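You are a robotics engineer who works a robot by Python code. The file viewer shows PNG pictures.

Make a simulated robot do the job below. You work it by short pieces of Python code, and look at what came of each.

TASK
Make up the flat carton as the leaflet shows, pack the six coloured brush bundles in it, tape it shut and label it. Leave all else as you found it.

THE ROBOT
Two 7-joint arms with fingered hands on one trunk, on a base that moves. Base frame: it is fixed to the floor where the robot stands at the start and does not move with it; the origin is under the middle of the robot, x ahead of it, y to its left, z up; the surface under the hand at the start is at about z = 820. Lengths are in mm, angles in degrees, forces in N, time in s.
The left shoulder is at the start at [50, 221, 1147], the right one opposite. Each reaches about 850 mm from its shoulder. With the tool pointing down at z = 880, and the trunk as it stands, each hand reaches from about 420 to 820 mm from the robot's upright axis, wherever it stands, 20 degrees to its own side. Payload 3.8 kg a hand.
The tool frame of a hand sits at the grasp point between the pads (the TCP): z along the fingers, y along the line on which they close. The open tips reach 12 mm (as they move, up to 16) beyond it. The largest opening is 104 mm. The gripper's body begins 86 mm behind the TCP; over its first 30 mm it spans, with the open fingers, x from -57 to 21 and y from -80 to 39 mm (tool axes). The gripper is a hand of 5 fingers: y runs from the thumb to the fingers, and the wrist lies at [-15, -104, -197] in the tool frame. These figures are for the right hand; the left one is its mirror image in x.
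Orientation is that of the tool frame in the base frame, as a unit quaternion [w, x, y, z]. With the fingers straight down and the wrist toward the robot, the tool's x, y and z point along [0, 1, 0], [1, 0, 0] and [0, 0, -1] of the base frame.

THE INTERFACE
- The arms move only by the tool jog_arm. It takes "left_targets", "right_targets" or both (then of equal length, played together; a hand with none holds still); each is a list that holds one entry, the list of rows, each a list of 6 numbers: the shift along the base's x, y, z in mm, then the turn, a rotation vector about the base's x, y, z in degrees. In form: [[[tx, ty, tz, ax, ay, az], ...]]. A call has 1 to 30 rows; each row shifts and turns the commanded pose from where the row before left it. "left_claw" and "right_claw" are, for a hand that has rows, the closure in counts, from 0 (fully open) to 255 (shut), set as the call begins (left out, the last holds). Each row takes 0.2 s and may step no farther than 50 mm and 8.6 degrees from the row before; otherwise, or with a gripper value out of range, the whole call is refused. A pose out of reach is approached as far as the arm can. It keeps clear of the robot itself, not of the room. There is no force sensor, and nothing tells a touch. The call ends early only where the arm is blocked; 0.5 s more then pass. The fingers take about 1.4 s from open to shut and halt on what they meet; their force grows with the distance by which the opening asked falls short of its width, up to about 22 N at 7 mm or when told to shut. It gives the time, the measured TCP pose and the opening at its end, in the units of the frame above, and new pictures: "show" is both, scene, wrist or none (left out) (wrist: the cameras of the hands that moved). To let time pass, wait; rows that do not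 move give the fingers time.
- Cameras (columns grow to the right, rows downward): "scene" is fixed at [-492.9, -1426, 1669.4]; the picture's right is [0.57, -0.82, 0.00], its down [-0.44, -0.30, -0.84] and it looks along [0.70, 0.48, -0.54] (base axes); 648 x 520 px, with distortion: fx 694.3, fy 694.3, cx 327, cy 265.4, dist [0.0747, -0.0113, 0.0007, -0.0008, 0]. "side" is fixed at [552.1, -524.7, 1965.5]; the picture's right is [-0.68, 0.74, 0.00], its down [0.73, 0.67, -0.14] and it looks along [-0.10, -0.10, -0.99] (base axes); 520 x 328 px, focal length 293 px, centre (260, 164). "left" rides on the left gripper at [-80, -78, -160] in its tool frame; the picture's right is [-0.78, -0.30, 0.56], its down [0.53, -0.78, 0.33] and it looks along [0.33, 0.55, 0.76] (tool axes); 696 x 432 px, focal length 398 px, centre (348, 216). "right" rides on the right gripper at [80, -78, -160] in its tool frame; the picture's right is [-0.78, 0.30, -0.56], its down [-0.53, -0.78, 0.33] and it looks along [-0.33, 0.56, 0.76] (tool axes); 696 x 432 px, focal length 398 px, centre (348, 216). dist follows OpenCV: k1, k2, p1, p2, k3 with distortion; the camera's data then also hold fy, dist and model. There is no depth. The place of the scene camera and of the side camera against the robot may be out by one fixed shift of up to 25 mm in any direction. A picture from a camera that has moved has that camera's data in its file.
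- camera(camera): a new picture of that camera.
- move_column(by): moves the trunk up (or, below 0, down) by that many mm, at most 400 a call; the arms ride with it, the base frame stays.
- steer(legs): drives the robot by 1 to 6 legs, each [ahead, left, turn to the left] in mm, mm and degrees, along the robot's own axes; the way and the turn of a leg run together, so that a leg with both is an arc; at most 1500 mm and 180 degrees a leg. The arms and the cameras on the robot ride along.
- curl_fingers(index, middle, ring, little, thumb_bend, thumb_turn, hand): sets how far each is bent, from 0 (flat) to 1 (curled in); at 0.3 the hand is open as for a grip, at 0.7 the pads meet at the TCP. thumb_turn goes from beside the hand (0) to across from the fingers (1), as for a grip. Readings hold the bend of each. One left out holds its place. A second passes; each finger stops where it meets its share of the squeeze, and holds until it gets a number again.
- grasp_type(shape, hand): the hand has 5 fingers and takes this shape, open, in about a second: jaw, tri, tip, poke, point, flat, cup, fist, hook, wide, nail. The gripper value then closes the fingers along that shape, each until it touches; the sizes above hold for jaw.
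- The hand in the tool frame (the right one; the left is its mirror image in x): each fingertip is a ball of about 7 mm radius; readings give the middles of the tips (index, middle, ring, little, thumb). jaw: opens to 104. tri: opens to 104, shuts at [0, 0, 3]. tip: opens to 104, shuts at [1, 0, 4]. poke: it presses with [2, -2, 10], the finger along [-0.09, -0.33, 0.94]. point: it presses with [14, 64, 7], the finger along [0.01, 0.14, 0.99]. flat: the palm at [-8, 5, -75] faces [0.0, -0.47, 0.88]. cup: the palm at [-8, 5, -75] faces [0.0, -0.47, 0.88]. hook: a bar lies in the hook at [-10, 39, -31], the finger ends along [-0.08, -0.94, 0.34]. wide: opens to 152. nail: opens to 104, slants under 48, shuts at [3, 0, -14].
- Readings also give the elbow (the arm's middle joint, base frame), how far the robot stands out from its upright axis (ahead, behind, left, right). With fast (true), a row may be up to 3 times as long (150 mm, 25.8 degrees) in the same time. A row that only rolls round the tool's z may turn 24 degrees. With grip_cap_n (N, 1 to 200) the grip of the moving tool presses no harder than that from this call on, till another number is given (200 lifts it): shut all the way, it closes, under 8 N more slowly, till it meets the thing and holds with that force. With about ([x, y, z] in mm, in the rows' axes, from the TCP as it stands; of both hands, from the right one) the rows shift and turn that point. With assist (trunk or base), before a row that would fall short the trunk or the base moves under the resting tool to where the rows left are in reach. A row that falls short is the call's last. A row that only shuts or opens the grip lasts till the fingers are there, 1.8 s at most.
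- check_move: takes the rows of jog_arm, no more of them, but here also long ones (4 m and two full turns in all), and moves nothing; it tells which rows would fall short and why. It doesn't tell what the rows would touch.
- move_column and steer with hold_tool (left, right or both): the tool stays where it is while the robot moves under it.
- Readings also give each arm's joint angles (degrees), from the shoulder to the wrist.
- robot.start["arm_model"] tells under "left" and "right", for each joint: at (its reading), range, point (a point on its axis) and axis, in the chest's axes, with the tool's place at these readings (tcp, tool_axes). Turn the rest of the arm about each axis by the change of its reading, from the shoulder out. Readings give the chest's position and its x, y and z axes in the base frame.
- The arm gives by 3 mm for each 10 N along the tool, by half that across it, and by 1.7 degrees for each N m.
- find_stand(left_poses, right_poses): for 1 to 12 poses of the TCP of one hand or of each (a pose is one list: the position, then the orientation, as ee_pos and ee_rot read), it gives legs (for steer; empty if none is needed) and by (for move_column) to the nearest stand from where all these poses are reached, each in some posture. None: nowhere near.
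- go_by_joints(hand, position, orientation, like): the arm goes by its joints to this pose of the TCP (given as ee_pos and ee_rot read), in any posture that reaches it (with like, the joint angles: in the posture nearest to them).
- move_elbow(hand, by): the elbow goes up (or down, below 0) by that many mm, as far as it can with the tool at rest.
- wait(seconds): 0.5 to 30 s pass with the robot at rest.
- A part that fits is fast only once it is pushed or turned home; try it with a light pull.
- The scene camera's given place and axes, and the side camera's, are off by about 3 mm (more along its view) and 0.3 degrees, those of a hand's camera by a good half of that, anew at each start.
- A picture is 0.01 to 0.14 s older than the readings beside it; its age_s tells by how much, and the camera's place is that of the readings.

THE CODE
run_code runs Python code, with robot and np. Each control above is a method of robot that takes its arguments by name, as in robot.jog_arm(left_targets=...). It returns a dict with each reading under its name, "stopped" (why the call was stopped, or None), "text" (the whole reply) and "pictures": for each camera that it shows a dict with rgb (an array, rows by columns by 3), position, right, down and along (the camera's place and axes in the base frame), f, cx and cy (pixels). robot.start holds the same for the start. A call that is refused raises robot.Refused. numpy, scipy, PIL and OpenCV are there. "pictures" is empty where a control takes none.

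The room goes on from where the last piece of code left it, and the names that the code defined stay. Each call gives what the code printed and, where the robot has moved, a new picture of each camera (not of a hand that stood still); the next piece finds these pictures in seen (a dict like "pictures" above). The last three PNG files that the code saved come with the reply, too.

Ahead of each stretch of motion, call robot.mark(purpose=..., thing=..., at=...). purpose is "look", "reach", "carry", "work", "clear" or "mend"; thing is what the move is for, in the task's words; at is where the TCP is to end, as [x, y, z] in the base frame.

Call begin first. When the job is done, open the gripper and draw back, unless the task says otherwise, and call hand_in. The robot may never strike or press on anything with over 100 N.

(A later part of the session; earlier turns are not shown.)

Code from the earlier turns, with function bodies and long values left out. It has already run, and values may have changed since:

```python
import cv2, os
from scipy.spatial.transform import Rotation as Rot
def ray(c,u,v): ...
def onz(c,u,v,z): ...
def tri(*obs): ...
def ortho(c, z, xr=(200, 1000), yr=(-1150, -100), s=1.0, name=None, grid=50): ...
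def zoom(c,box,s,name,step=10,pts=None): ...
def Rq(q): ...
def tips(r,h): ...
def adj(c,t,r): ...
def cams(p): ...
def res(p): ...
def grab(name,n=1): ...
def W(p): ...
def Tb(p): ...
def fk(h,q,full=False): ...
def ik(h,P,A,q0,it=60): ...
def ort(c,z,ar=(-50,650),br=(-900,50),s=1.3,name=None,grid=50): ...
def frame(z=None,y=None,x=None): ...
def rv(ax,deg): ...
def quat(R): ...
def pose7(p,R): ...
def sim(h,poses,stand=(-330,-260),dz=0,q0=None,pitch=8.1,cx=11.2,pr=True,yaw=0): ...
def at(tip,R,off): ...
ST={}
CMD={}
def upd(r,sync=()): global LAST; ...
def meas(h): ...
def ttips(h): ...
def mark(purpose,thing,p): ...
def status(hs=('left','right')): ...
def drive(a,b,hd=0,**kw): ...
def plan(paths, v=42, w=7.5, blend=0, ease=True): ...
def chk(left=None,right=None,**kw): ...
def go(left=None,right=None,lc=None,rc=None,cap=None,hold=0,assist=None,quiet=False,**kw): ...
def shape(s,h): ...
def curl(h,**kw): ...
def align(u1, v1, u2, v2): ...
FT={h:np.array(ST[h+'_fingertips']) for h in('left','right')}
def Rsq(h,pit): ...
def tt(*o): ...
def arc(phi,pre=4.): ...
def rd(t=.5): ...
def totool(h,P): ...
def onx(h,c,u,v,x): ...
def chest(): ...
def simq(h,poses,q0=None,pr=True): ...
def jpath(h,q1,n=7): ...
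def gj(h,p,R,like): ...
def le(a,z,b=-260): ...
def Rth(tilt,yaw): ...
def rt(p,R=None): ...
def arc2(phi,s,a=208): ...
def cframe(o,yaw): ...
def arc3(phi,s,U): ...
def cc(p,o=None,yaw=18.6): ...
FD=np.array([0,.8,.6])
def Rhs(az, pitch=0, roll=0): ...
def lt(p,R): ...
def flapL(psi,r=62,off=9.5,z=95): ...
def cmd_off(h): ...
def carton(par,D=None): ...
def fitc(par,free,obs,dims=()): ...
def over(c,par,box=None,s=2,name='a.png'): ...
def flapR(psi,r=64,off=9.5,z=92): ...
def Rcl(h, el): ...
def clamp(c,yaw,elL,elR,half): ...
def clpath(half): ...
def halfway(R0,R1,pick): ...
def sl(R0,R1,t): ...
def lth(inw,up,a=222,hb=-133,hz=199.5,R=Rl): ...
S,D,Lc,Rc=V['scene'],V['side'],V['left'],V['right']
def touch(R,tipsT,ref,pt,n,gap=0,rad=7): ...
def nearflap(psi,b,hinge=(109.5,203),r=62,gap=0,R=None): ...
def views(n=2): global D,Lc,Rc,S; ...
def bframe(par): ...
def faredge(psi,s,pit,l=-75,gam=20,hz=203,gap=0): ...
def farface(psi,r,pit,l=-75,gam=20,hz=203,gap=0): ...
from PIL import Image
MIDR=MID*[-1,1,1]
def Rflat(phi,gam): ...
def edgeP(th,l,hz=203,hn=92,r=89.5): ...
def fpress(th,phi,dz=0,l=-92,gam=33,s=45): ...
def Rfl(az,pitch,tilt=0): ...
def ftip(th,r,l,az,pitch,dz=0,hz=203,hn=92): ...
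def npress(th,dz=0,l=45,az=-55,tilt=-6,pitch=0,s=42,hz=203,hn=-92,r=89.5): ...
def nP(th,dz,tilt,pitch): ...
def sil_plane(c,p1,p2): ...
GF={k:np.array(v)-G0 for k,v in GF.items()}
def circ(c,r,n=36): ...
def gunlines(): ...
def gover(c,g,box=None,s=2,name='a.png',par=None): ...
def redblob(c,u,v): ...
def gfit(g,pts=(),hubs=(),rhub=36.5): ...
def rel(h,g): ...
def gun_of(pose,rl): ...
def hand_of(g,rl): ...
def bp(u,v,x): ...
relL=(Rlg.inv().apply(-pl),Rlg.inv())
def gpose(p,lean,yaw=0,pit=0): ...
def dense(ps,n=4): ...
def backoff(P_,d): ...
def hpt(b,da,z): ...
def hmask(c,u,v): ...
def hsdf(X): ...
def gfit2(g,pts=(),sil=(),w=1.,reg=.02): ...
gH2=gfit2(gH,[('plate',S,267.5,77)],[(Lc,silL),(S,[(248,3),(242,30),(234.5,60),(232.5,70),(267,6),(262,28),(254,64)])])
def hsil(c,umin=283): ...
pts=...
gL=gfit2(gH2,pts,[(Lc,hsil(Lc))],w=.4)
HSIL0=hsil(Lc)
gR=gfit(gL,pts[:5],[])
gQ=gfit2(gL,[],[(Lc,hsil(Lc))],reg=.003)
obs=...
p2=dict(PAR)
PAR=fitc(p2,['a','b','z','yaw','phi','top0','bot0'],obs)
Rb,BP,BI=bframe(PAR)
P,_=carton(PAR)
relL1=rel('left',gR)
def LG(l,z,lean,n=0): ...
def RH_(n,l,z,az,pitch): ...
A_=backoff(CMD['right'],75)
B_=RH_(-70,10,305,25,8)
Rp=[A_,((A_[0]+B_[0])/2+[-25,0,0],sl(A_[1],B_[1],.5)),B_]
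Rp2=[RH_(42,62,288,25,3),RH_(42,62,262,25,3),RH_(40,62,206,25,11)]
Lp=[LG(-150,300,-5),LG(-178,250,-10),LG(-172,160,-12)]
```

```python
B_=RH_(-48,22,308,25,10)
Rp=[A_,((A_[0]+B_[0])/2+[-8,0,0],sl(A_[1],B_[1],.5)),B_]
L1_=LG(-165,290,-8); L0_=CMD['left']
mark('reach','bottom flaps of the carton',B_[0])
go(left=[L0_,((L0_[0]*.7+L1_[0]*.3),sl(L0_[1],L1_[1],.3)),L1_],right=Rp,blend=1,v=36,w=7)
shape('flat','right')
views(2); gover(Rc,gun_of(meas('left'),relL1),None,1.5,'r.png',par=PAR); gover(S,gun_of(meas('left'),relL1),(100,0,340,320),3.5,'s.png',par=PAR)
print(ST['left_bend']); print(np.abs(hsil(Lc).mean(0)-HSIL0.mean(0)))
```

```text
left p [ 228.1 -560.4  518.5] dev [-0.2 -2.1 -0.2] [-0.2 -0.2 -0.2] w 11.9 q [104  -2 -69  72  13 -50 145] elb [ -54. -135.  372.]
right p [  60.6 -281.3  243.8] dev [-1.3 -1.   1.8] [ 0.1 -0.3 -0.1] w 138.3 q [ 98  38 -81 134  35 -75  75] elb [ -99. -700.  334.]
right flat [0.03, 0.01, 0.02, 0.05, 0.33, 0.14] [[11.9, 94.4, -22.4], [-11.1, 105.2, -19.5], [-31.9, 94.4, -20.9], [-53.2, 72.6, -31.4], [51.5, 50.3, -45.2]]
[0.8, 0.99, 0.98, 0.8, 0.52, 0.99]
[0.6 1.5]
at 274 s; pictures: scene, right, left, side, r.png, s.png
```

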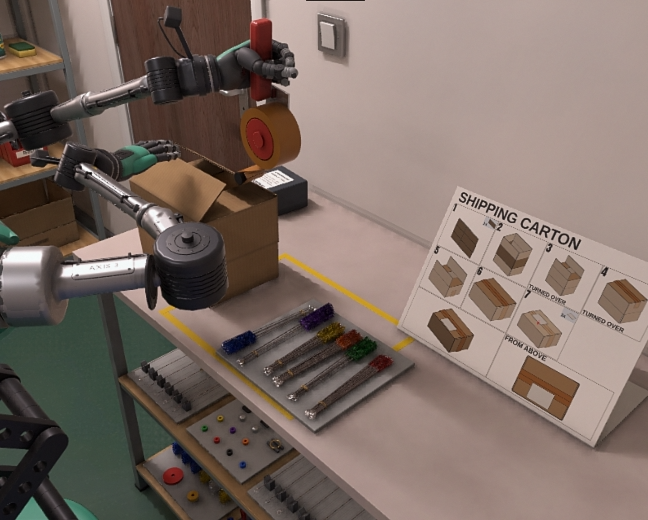

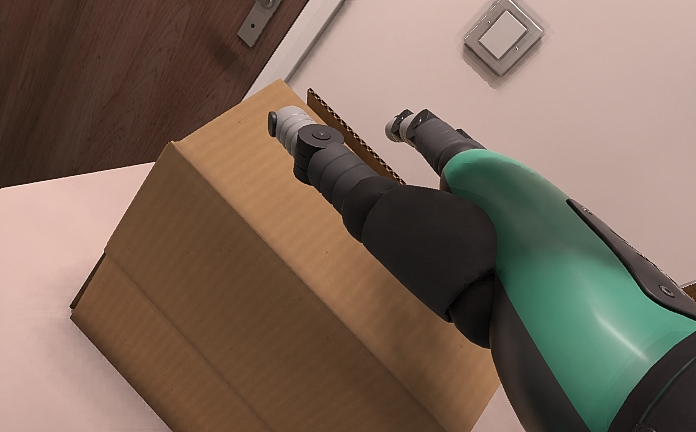

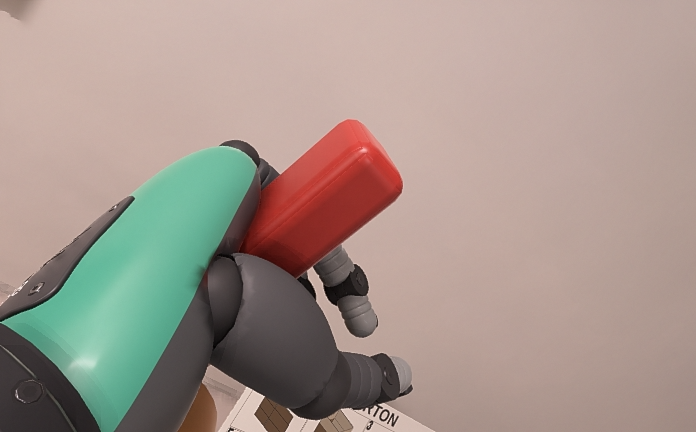

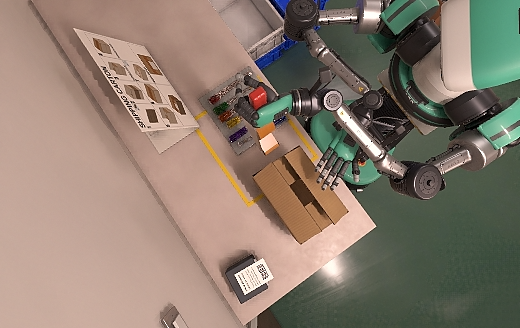

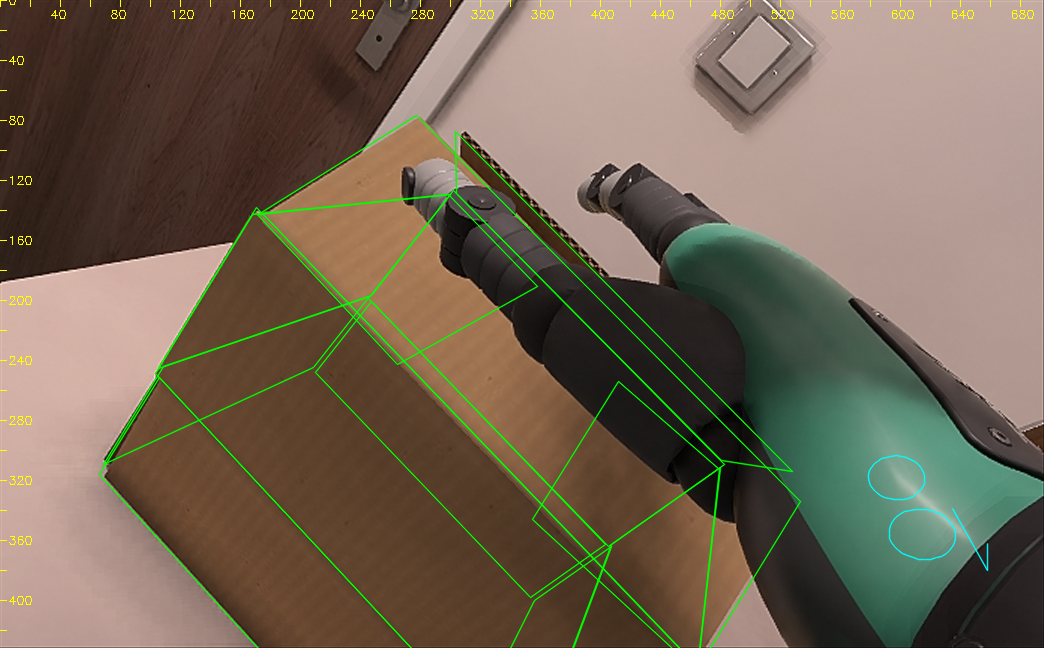

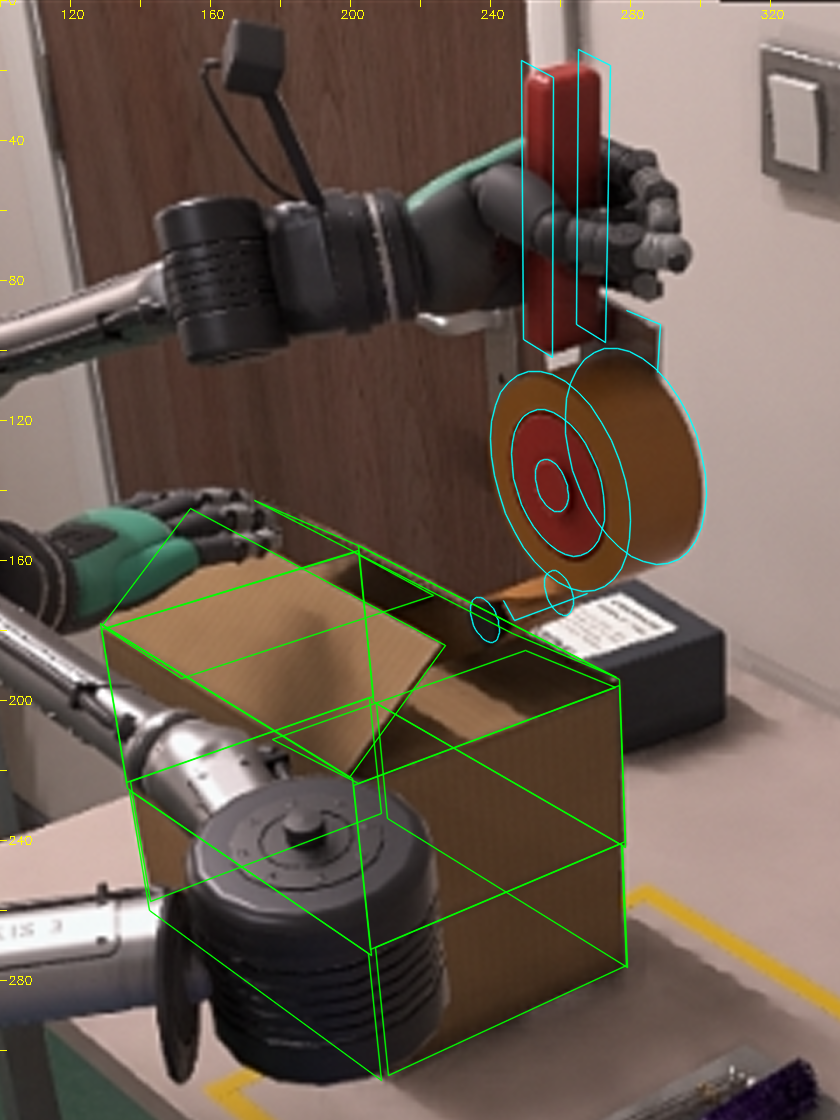

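```python
Rp2=[RH_(38,60,292,25,11),RH_(40,62,262,25,11),RH_(39,62,204,25,11)]
mark('work','bottom flaps of the carton',Rp2[-1][0])
go(right=Rp2,blend=.6,v=26)
print(ST['right_bend'],np.array([BI(p) for p in ttips('right')]).round())
PAR.update(top0=90,bot0=90)
views(3); over(Rc,PAR,None,1.5,'r.png'); gover(S,gun_of(meas('left'),relL1),(100,100,320,320),4.5,'s.png',par=PAR); gover(D,gun_of(meas('left'),relL1),(220,70,400,260),5,'d.png',par=PAR)
chk(left=[LG(-170,160,-10)])
```

```text
right p [ 147.  -241.3  146.4] dev [-0.6 -1.1  6.9] [ 0.7 -0.9 -0. ] w 0.2 q [ 88  28 -90 112  20 -61  76] elb [ -79. -653.  282.]
[0.0, 0.0, 0.0, 0.0, 0.7, 0.0] [[ 17.  76. 213.]
 [ 38.  60. 213.]
 [ 37.  37. 213.]
 [ 24.   5. 213.]
 [-35.  82. 216.]]
5 rows: every row is in reach
left fingertips at the last pose, as now bent (base frame): [[396.0, -738.0, 1204.0], [396.0, -691.0, 1198.0], [393.0, -688.0, 1182.0], [401.0, -722.0, 1170.0], [377.0, -757.0, 1198.0]]
at 276 s; pictures: scene, right, side, r.png, s.png, d.png
```

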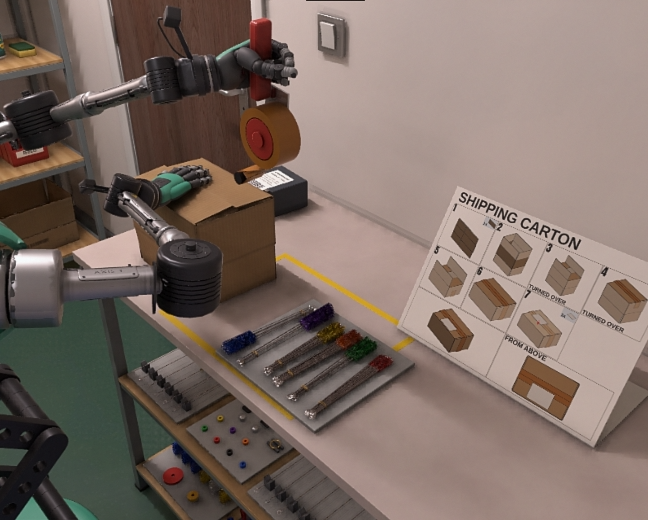

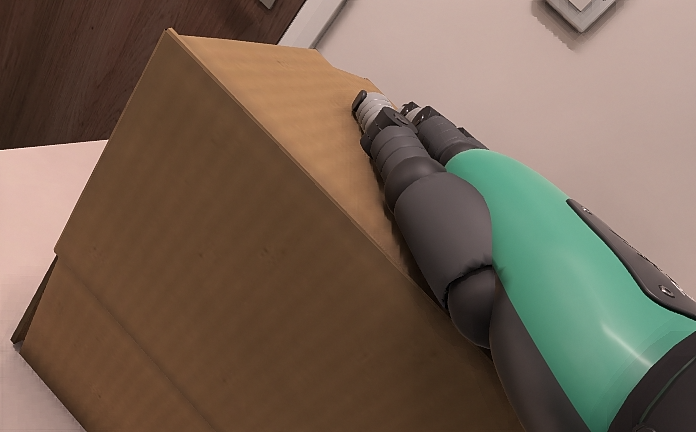

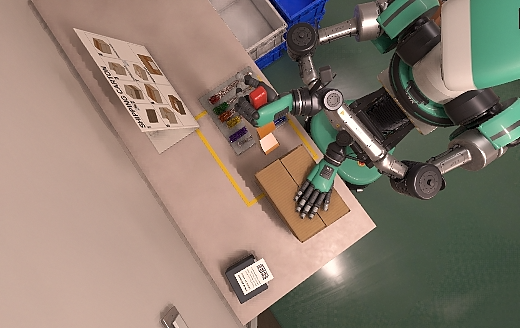

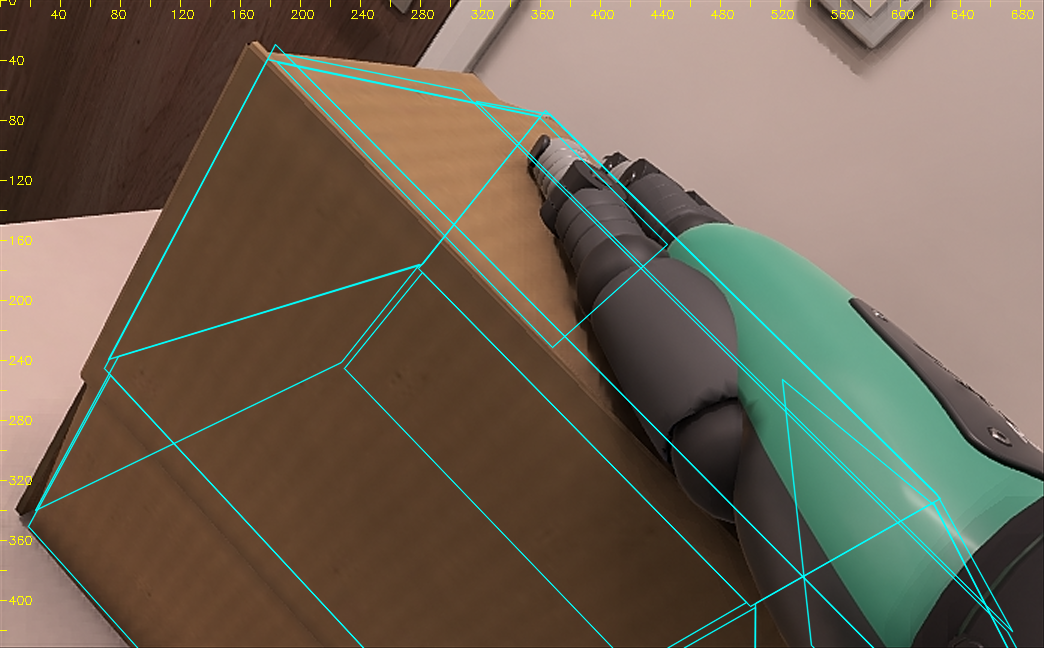

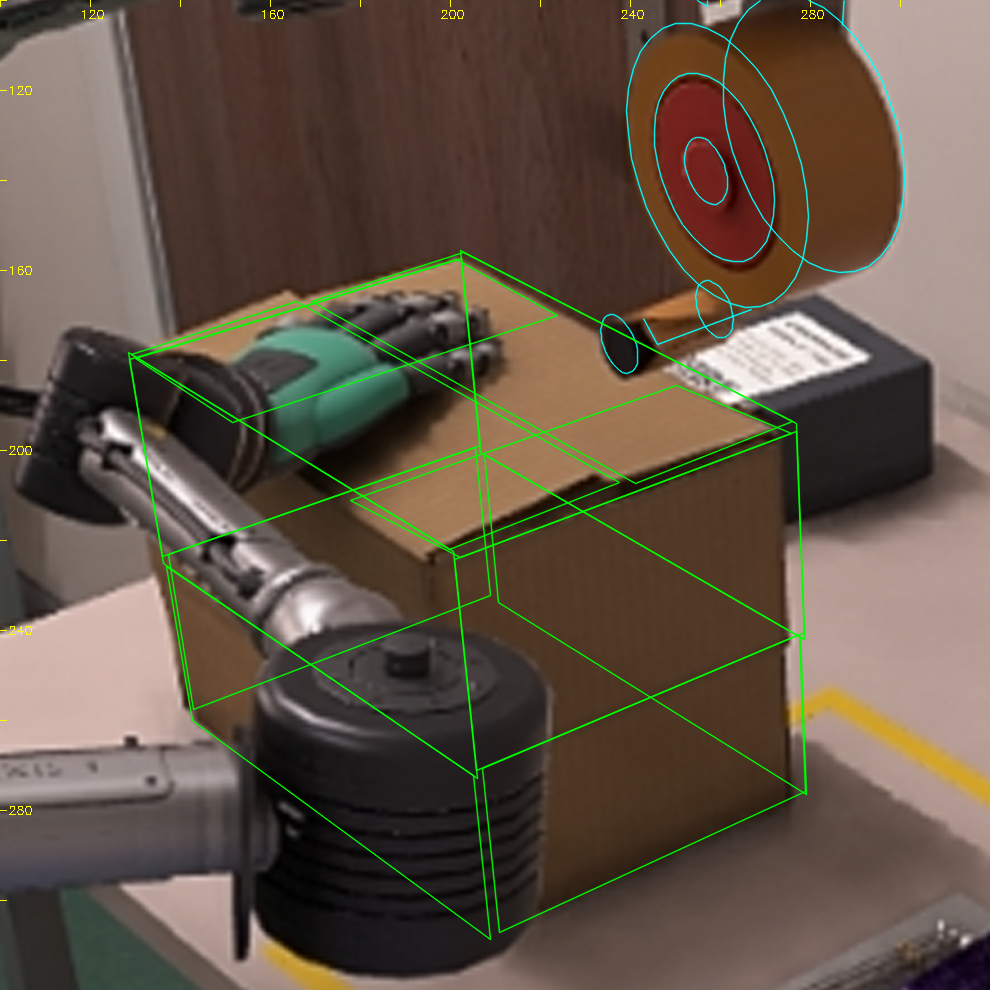

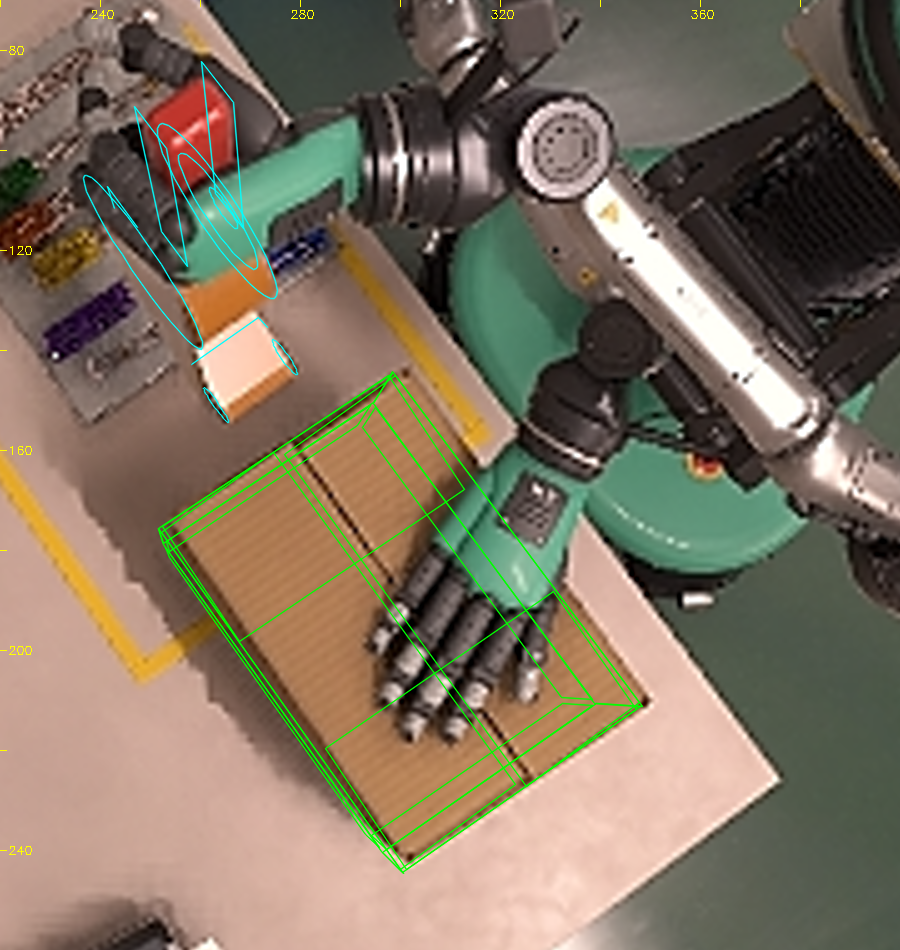

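```python
obs=[('bot0Oc',D,349,210.3),('top0Tc',D,301.8,241.8),('top0Rc',D,254.3,177),('bot0Bc',D,301,144.7),('bot0O',D,326.8,225.8),('bot0B',D,281,160.8),('bot0Bc',S,196,223.5),('top0Rc',S,273.5,195.5),('top0Tc',S,201,157.5),('bot0Oc',Rc,169,30),('bot1Oc',Rc,55,252)]
PAR=fitc(PAR,['a','b','z','yaw','phi','bot0'],obs); Rb,BP,BI=bframe(PAR)
p,R=CMD['right']; tip=p+R.apply(MIDR); R2=R*Rot.from_rotvec(np.radians(3)*FD)
if R2.apply(FT['right'][4]-MIDR)[2]>R.apply(FT['right'][4]-MIDR)[2]: R2=R*Rot.from_rotvec(np.radians(-3)*FD)
R2=Rot.from_rotvec(np.radians(-1.5)*rv('z',25).apply([0,1,0]))*R2
print((R2.apply(FT['right']-MIDR)-R.apply(FT['right']-MIDR))[:,2])
mark('reach','right end wall of the carton with the tape gun',LG(-162,160,-10)[0])
go(left=[LG(-168,225,-9),LG(-162,160,-10)],right=[(at(tip,R2,MIDR),R2)]*2,v=26)
views(3); g=gun_of(meas('left'),relL1); print(BI(g[0]))
gover(S,g,(160,100,340,320),5,'s.png',par=PAR); gover(D,g,(220,70,400,260),5,'d.png',par=PAR); zoom(S,(0,0,340,340),3,'w.png')
```

```text
{'a': 186.4, 'b': -272.7, 'z': 143.7, 'yaw': 0.2, 'phi': 87.9, 'bot0': 113.6} {} res [2.0, 4.0, 4.0, 1.0, 3.0, 3.0, 0.0, 0.0, 0.0, 1.0, 0.0]
[-1.5  0.   0.9  1.3 -4.2]
left p [ 221.9 -559.5  384.2] dev [ 0.5  1.4 -0.2] [-0.3 -0.1 -0.3] w 5.6 q [ 90   2 -76  82  -4 -50 155] elb [ -52. -117.  297.]
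right p [ 149.6 -242.4  145.1] dev [-1.3  0.9  8.3] [ 0.9 -0.7  0.1] w 95.7 q [ 88  29 -90 112  18 -61  75] elb [ -80. -653.  285.]
[   1.5 -161.5  159.1]
at 279 s; pictures: scene, right, left, side, s.png, d.png, w.png
```

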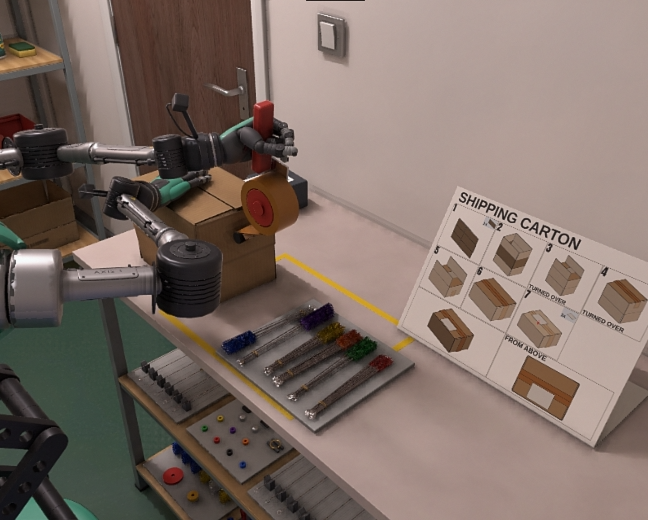

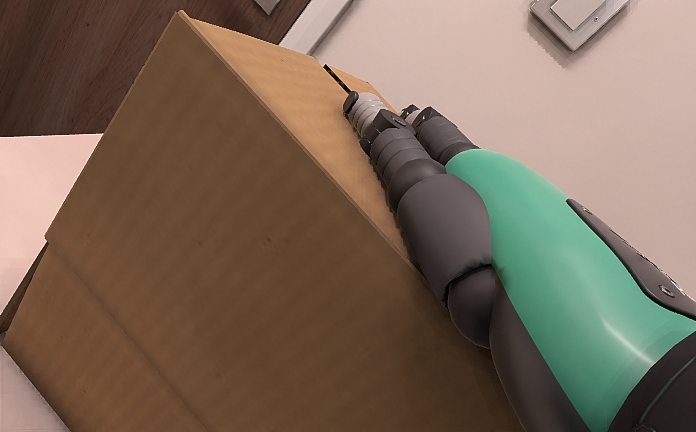

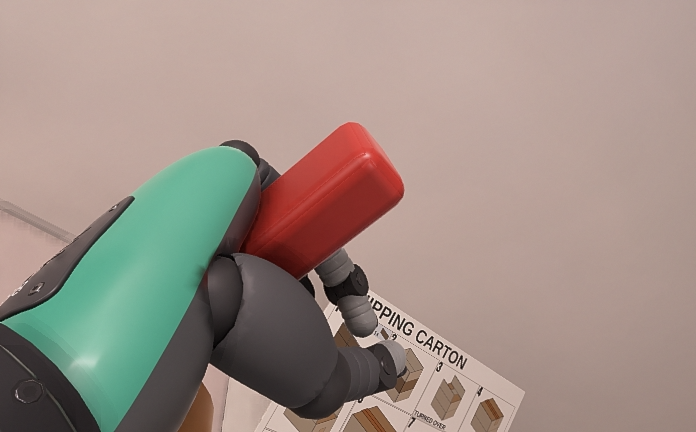

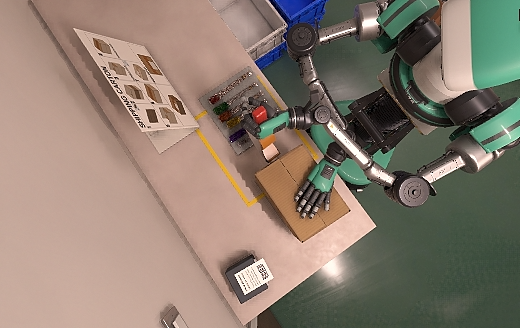

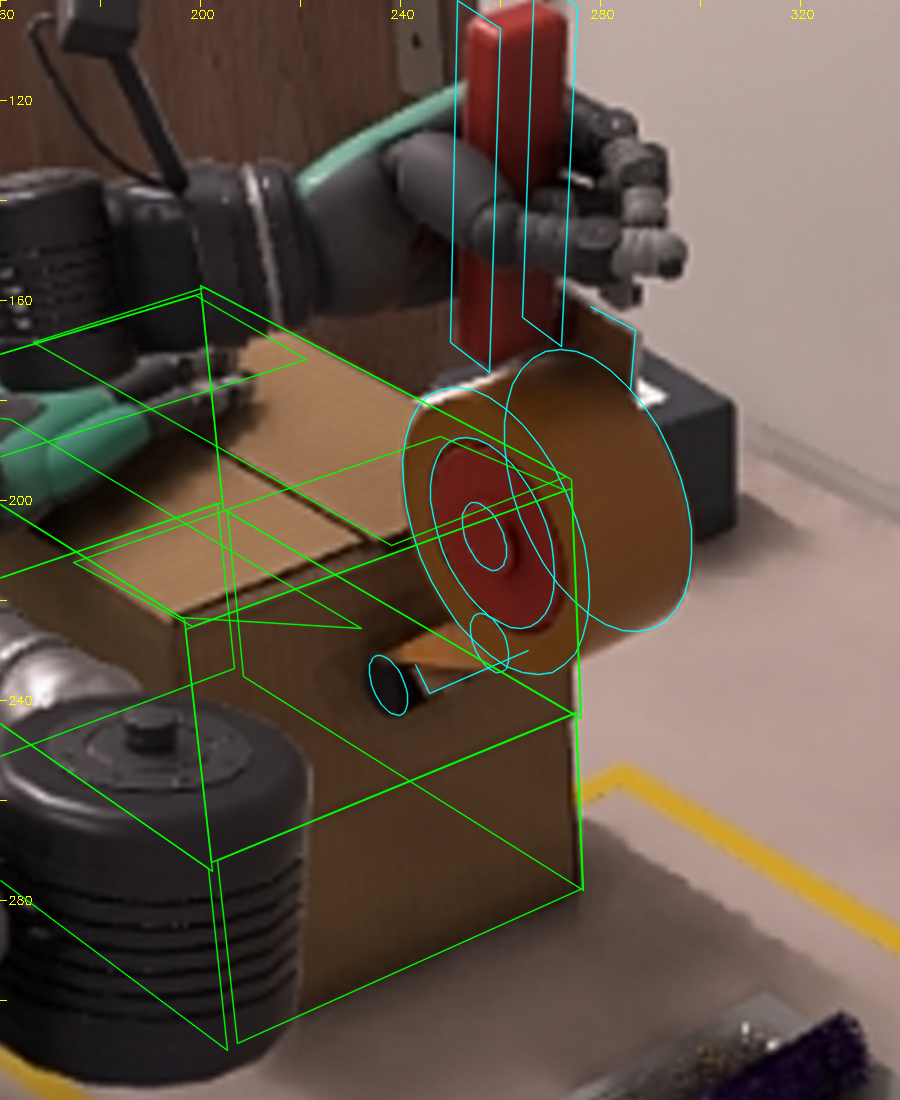

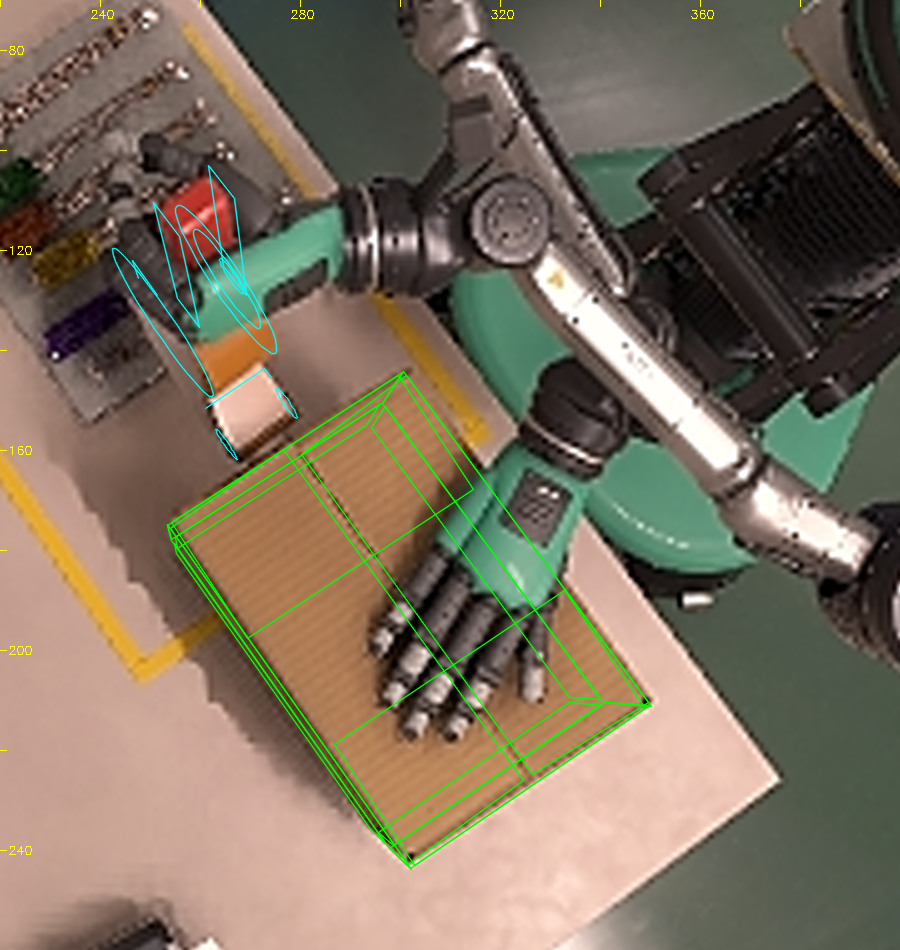

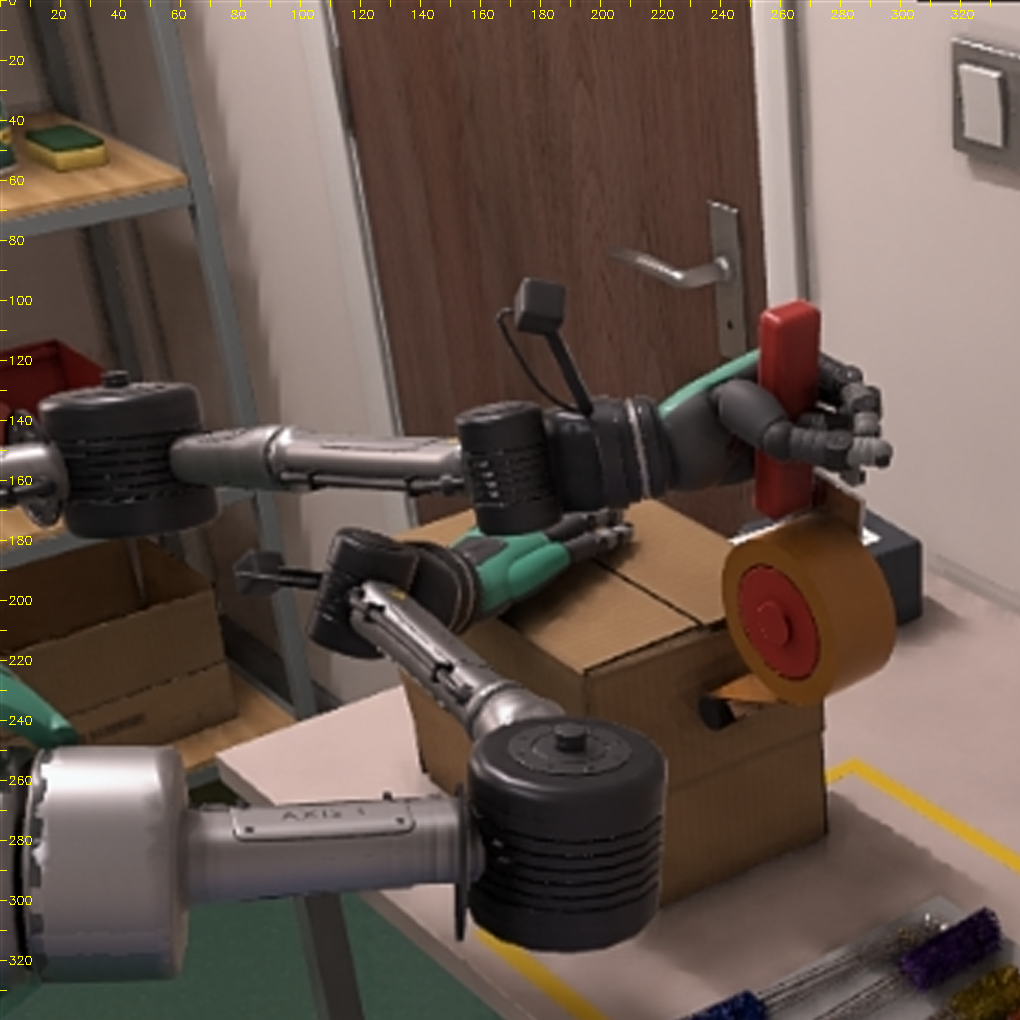

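```python
PAR.update(bot0=90,z=145.5)
mark('work','tape on the bottom seam',LG(-140,185,-10)[0])
go(left=[LG(-139,157,-10,1)],v=12)
views(3); S1=S; print(BI(gun_of(meas('left'),relL1)[0]),hsil(Lc).mean(0)-HSIL0.mean(0))
go(left=[LG(-139,187,-10,1)],v=10)
views(4); g=gun_of(meas('left'),relL1); print(BI(g[0]),hsil(Lc).mean(0)-HSIL0.mean(0)); status(['right'])
zoom(S1,(190,170,310,280),8,'a.png'); zoom(S,(190,170,310,280),8,'s.png'); zoom(D,(240,110,320,190),11,'d.png')
```

```text
left p [ 221.5 -538.   383.7] dev [-0.8 -0.   2.3] [-0.9 -0.  -0.3] w 5.6 q [ 90   7 -76  86  -4 -50 156] elb [-51. -95. 292.]
[   0.9 -142.5  157.3] [-3.5 -4.1]
left p [ 222.1 -537.5  410.8] dev [-0.2  0.4 -0.6] [-0.7 -0.1 -0.1] w 0.3 q [ 93   6 -74  85   0 -51 154] elb [-49. -97. 310.]
[   1.4 -141.1  184.9] [-3.6 -3.5]
right p [ 149.4 -244.4  145.2] dev [-1.5 -1.1  8.4] [ 1.1 -0.6  0.1] w 0.0 q [ 88  29 -90 112  18 -61  75] elb [ -78. -655.  283.]
at 282 s; pictures: scene, right, left, side, a.png, s.png, d.png
```

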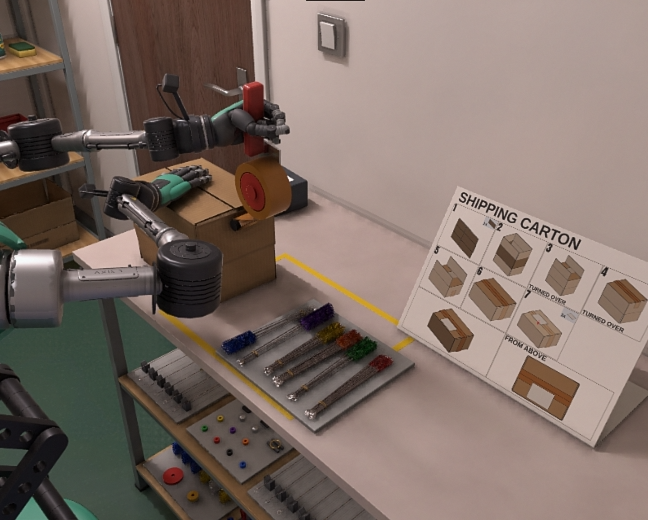

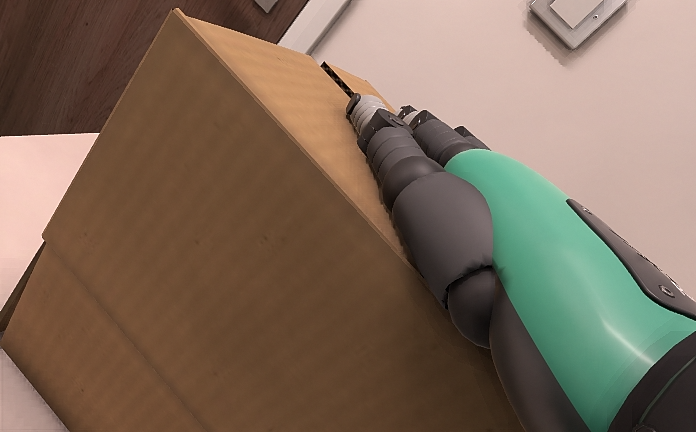

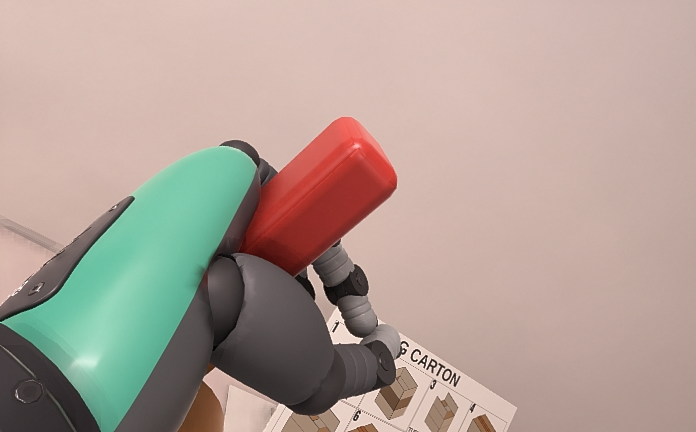

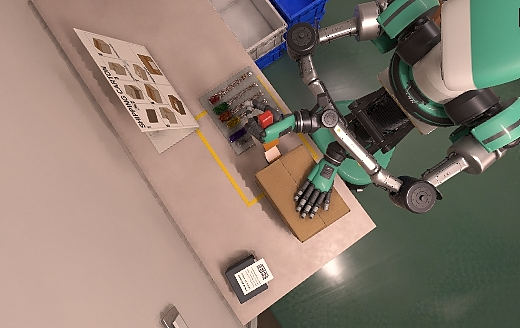

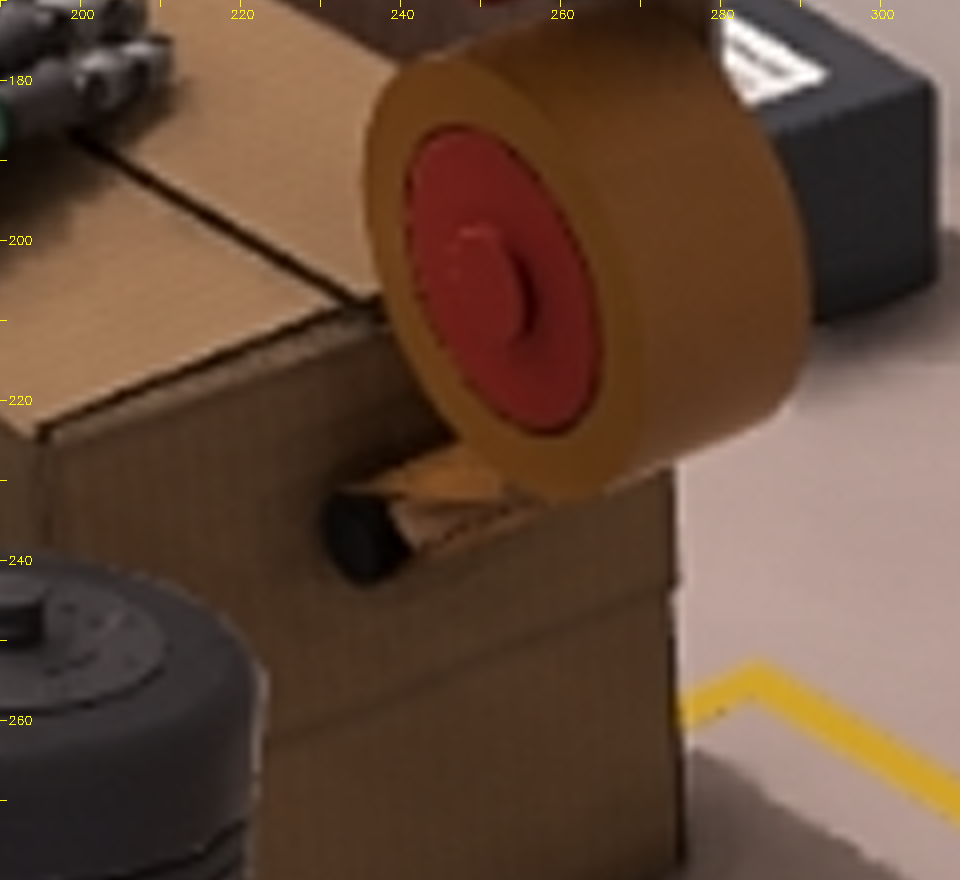

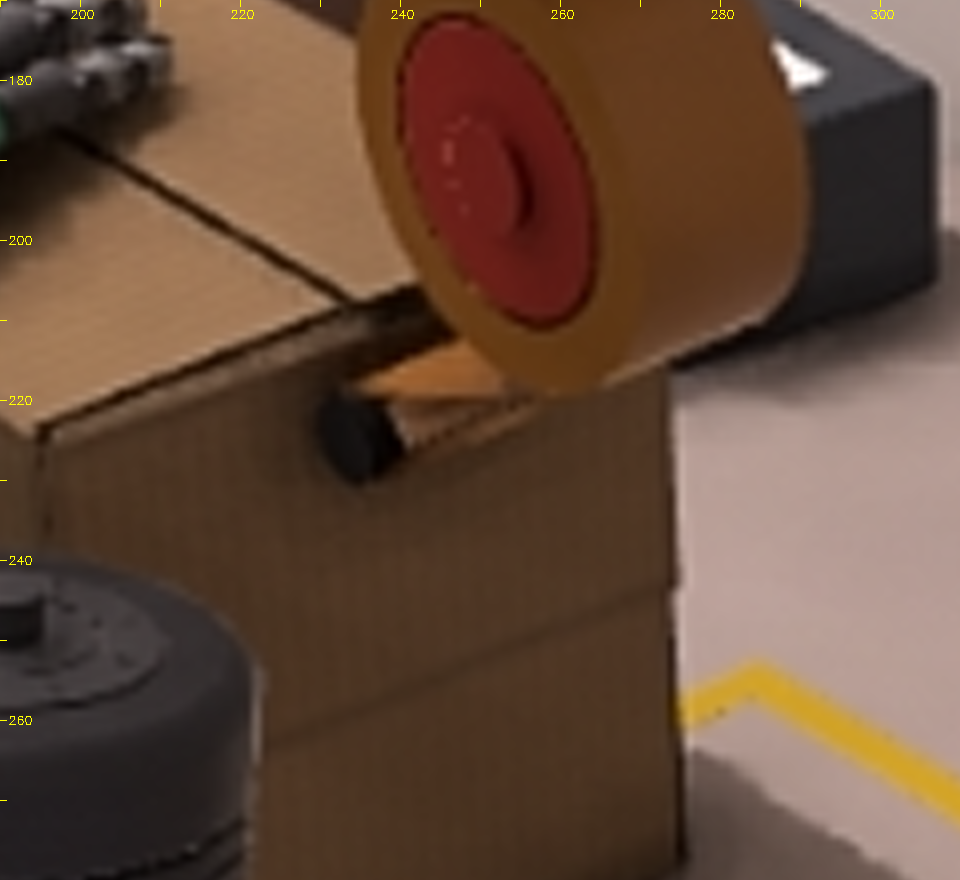

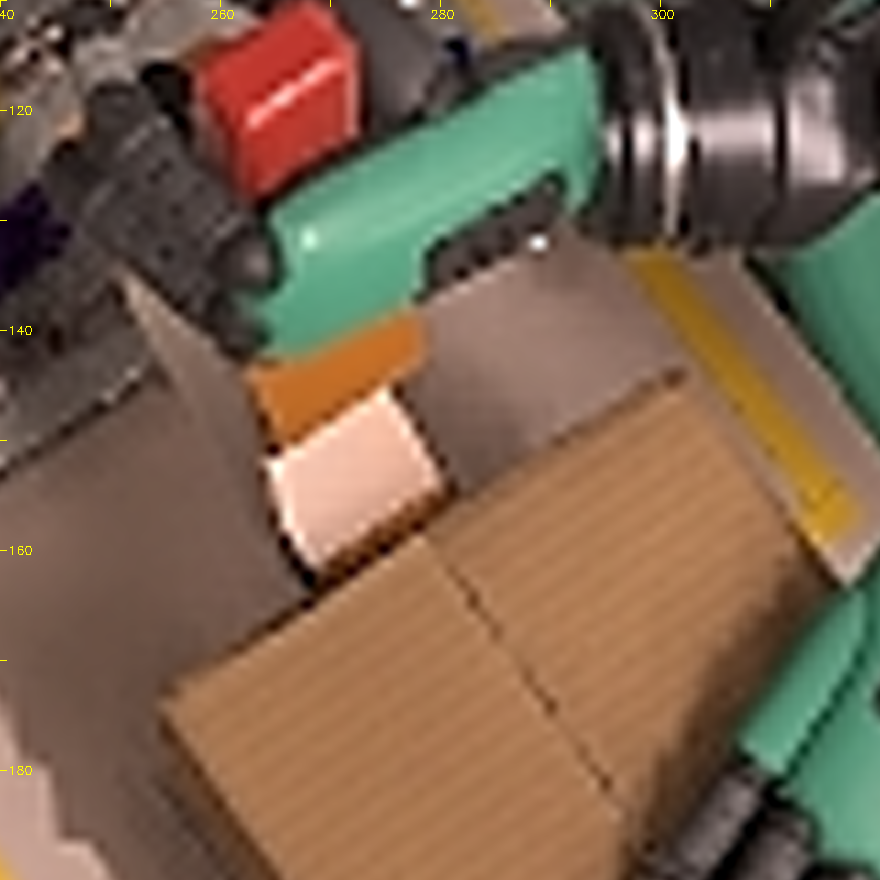

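```python
views(8)
im=zoom(S,(190,170,310,280),8,None).astype(float)
im=np.clip((im-30)*3.2,0,255).astype(np.uint8); Image.fromarray(im).save('s.png')
g=gun_of(meas('left'),relL1)
gover(D,g,(245,135,310,185),14,'d.png',par=PAR)
print(ST['left_bend'],ST['left_fingertips']); print(LAST['text'][-900:])
```

```text
[0.8, 0.99, 0.97, 0.8, 0.5, 1.0] [[-2.7, -19.7, -12.5], [10.2, -7.9, -55.6], [23.5, -14.0, -58.4], [33.5, -15.9, -23.4], [-3.9, -27.6, 0.2]]
7.9, -55.6], [23.5, -14.0, -58.4], [33.5, -15.9, -23.4], [-3.9, -27.6, 0.2]]
left_joint angles: [92.6, 6.1, -74.2, 85.3, 0.3, -50.6, 153.5]
left_elbow: [247.4, -221.7, 1129.6]
right_ee_pos: [409.9, -408.1, 965.2]
right_ee_rot: [0.167, 0.595, 0.765, 0.181]
right_gripper_width: 0.0
right_shape: flat
right_bend: [0.0, 0.0, 0.0, 0.0, 0.7, 0.0]
right_fingertips: [[11.6, 96.2, -23.5], [-9.7, 105.8, -20.1], [-33.0, 96.9, -24.1], [-54.6, 75.0, -35.3], [41.2, 57.0, -47.3]]
right_joint angles: [88.3, 28.6, -90.5, 112.3, 17.7, -61.0, 74.7]
right_elbow: [100.0, -760.7, 1102.9]
left joints allow a turn about the tool's z of: [60.0, -120.0]
trunk travel left (down, up): [-226.0, 230.0]
robot x, y, heading: [-136.0, -366.6, -12.8]
stands out: [636.0, 378.0, 345.0, 388.0]
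chest position: [-127.2, -367.3, 1153.7]
chest axes: [[0.9663, -0.2169, -0.1388], [0.2191, 0.9757, 0.0006], [0.1353, -0.031, 0.9903]]
at 282 s; pictures: s.png, d.png
```

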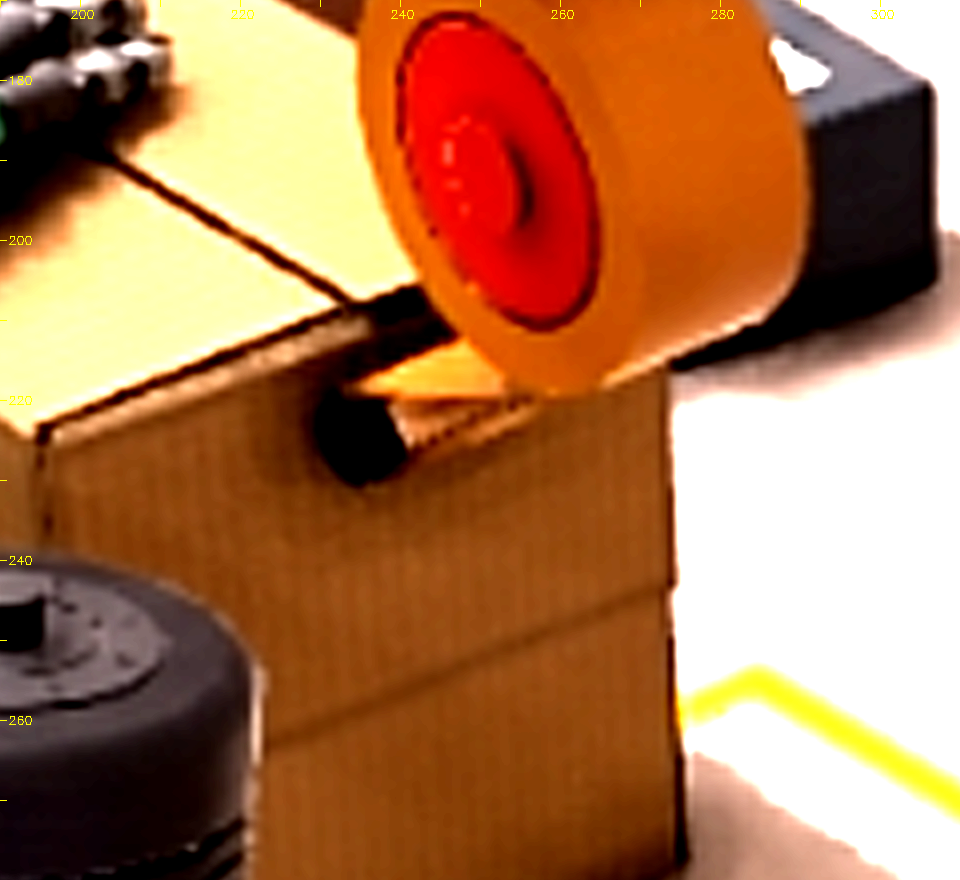

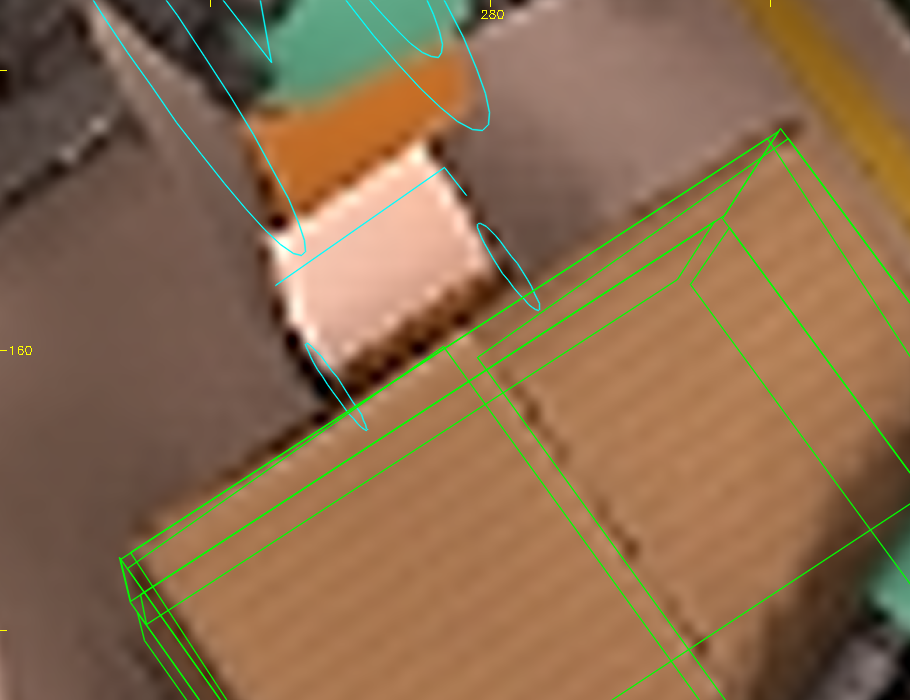

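```python
mark('mend','tape on the bottom seam',LG(-125,157,-17,-3)[0])
go(left=[LG(-147,172,-13,-1),LG(-145,157,-17,-3),LG(-125,157,-17,-3)],v=14)
views(3); S1=S; print(BI(gun_of(meas('left'),relL1)[0]),hsil(Lc).mean(0)-HSIL0.mean(0),ST['left_bend'])
zoom(S1,(190,170,310,280),8,'a.png'); zoom(D,(240,110,320,190),11,'d.png'); status(['right'])
```

```text
left p [ 216.8 -553.2  364.7] dev [-1.5 -2.9  0.4] [-1.3  0.1 -0.1] w 0.3 q [ 92   5 -79  85   1 -52 151] elb [ -50. -105.  305.]
[  -4.9 -132.5  154.1] [-6.1 -7.2] [0.8, 0.98, 0.96, 0.8, 0.5, 1.0]
right p [ 150.2 -244.3  145.7] dev [-0.7 -1.   8.9] [ 1.1 -0.5  0.1] w 95.7 q [ 88  29 -90 112  18 -61  74] elb [ -78. -654.  280.]
at 284 s; pictures: scene, right, left, side, a.png, d.png
```

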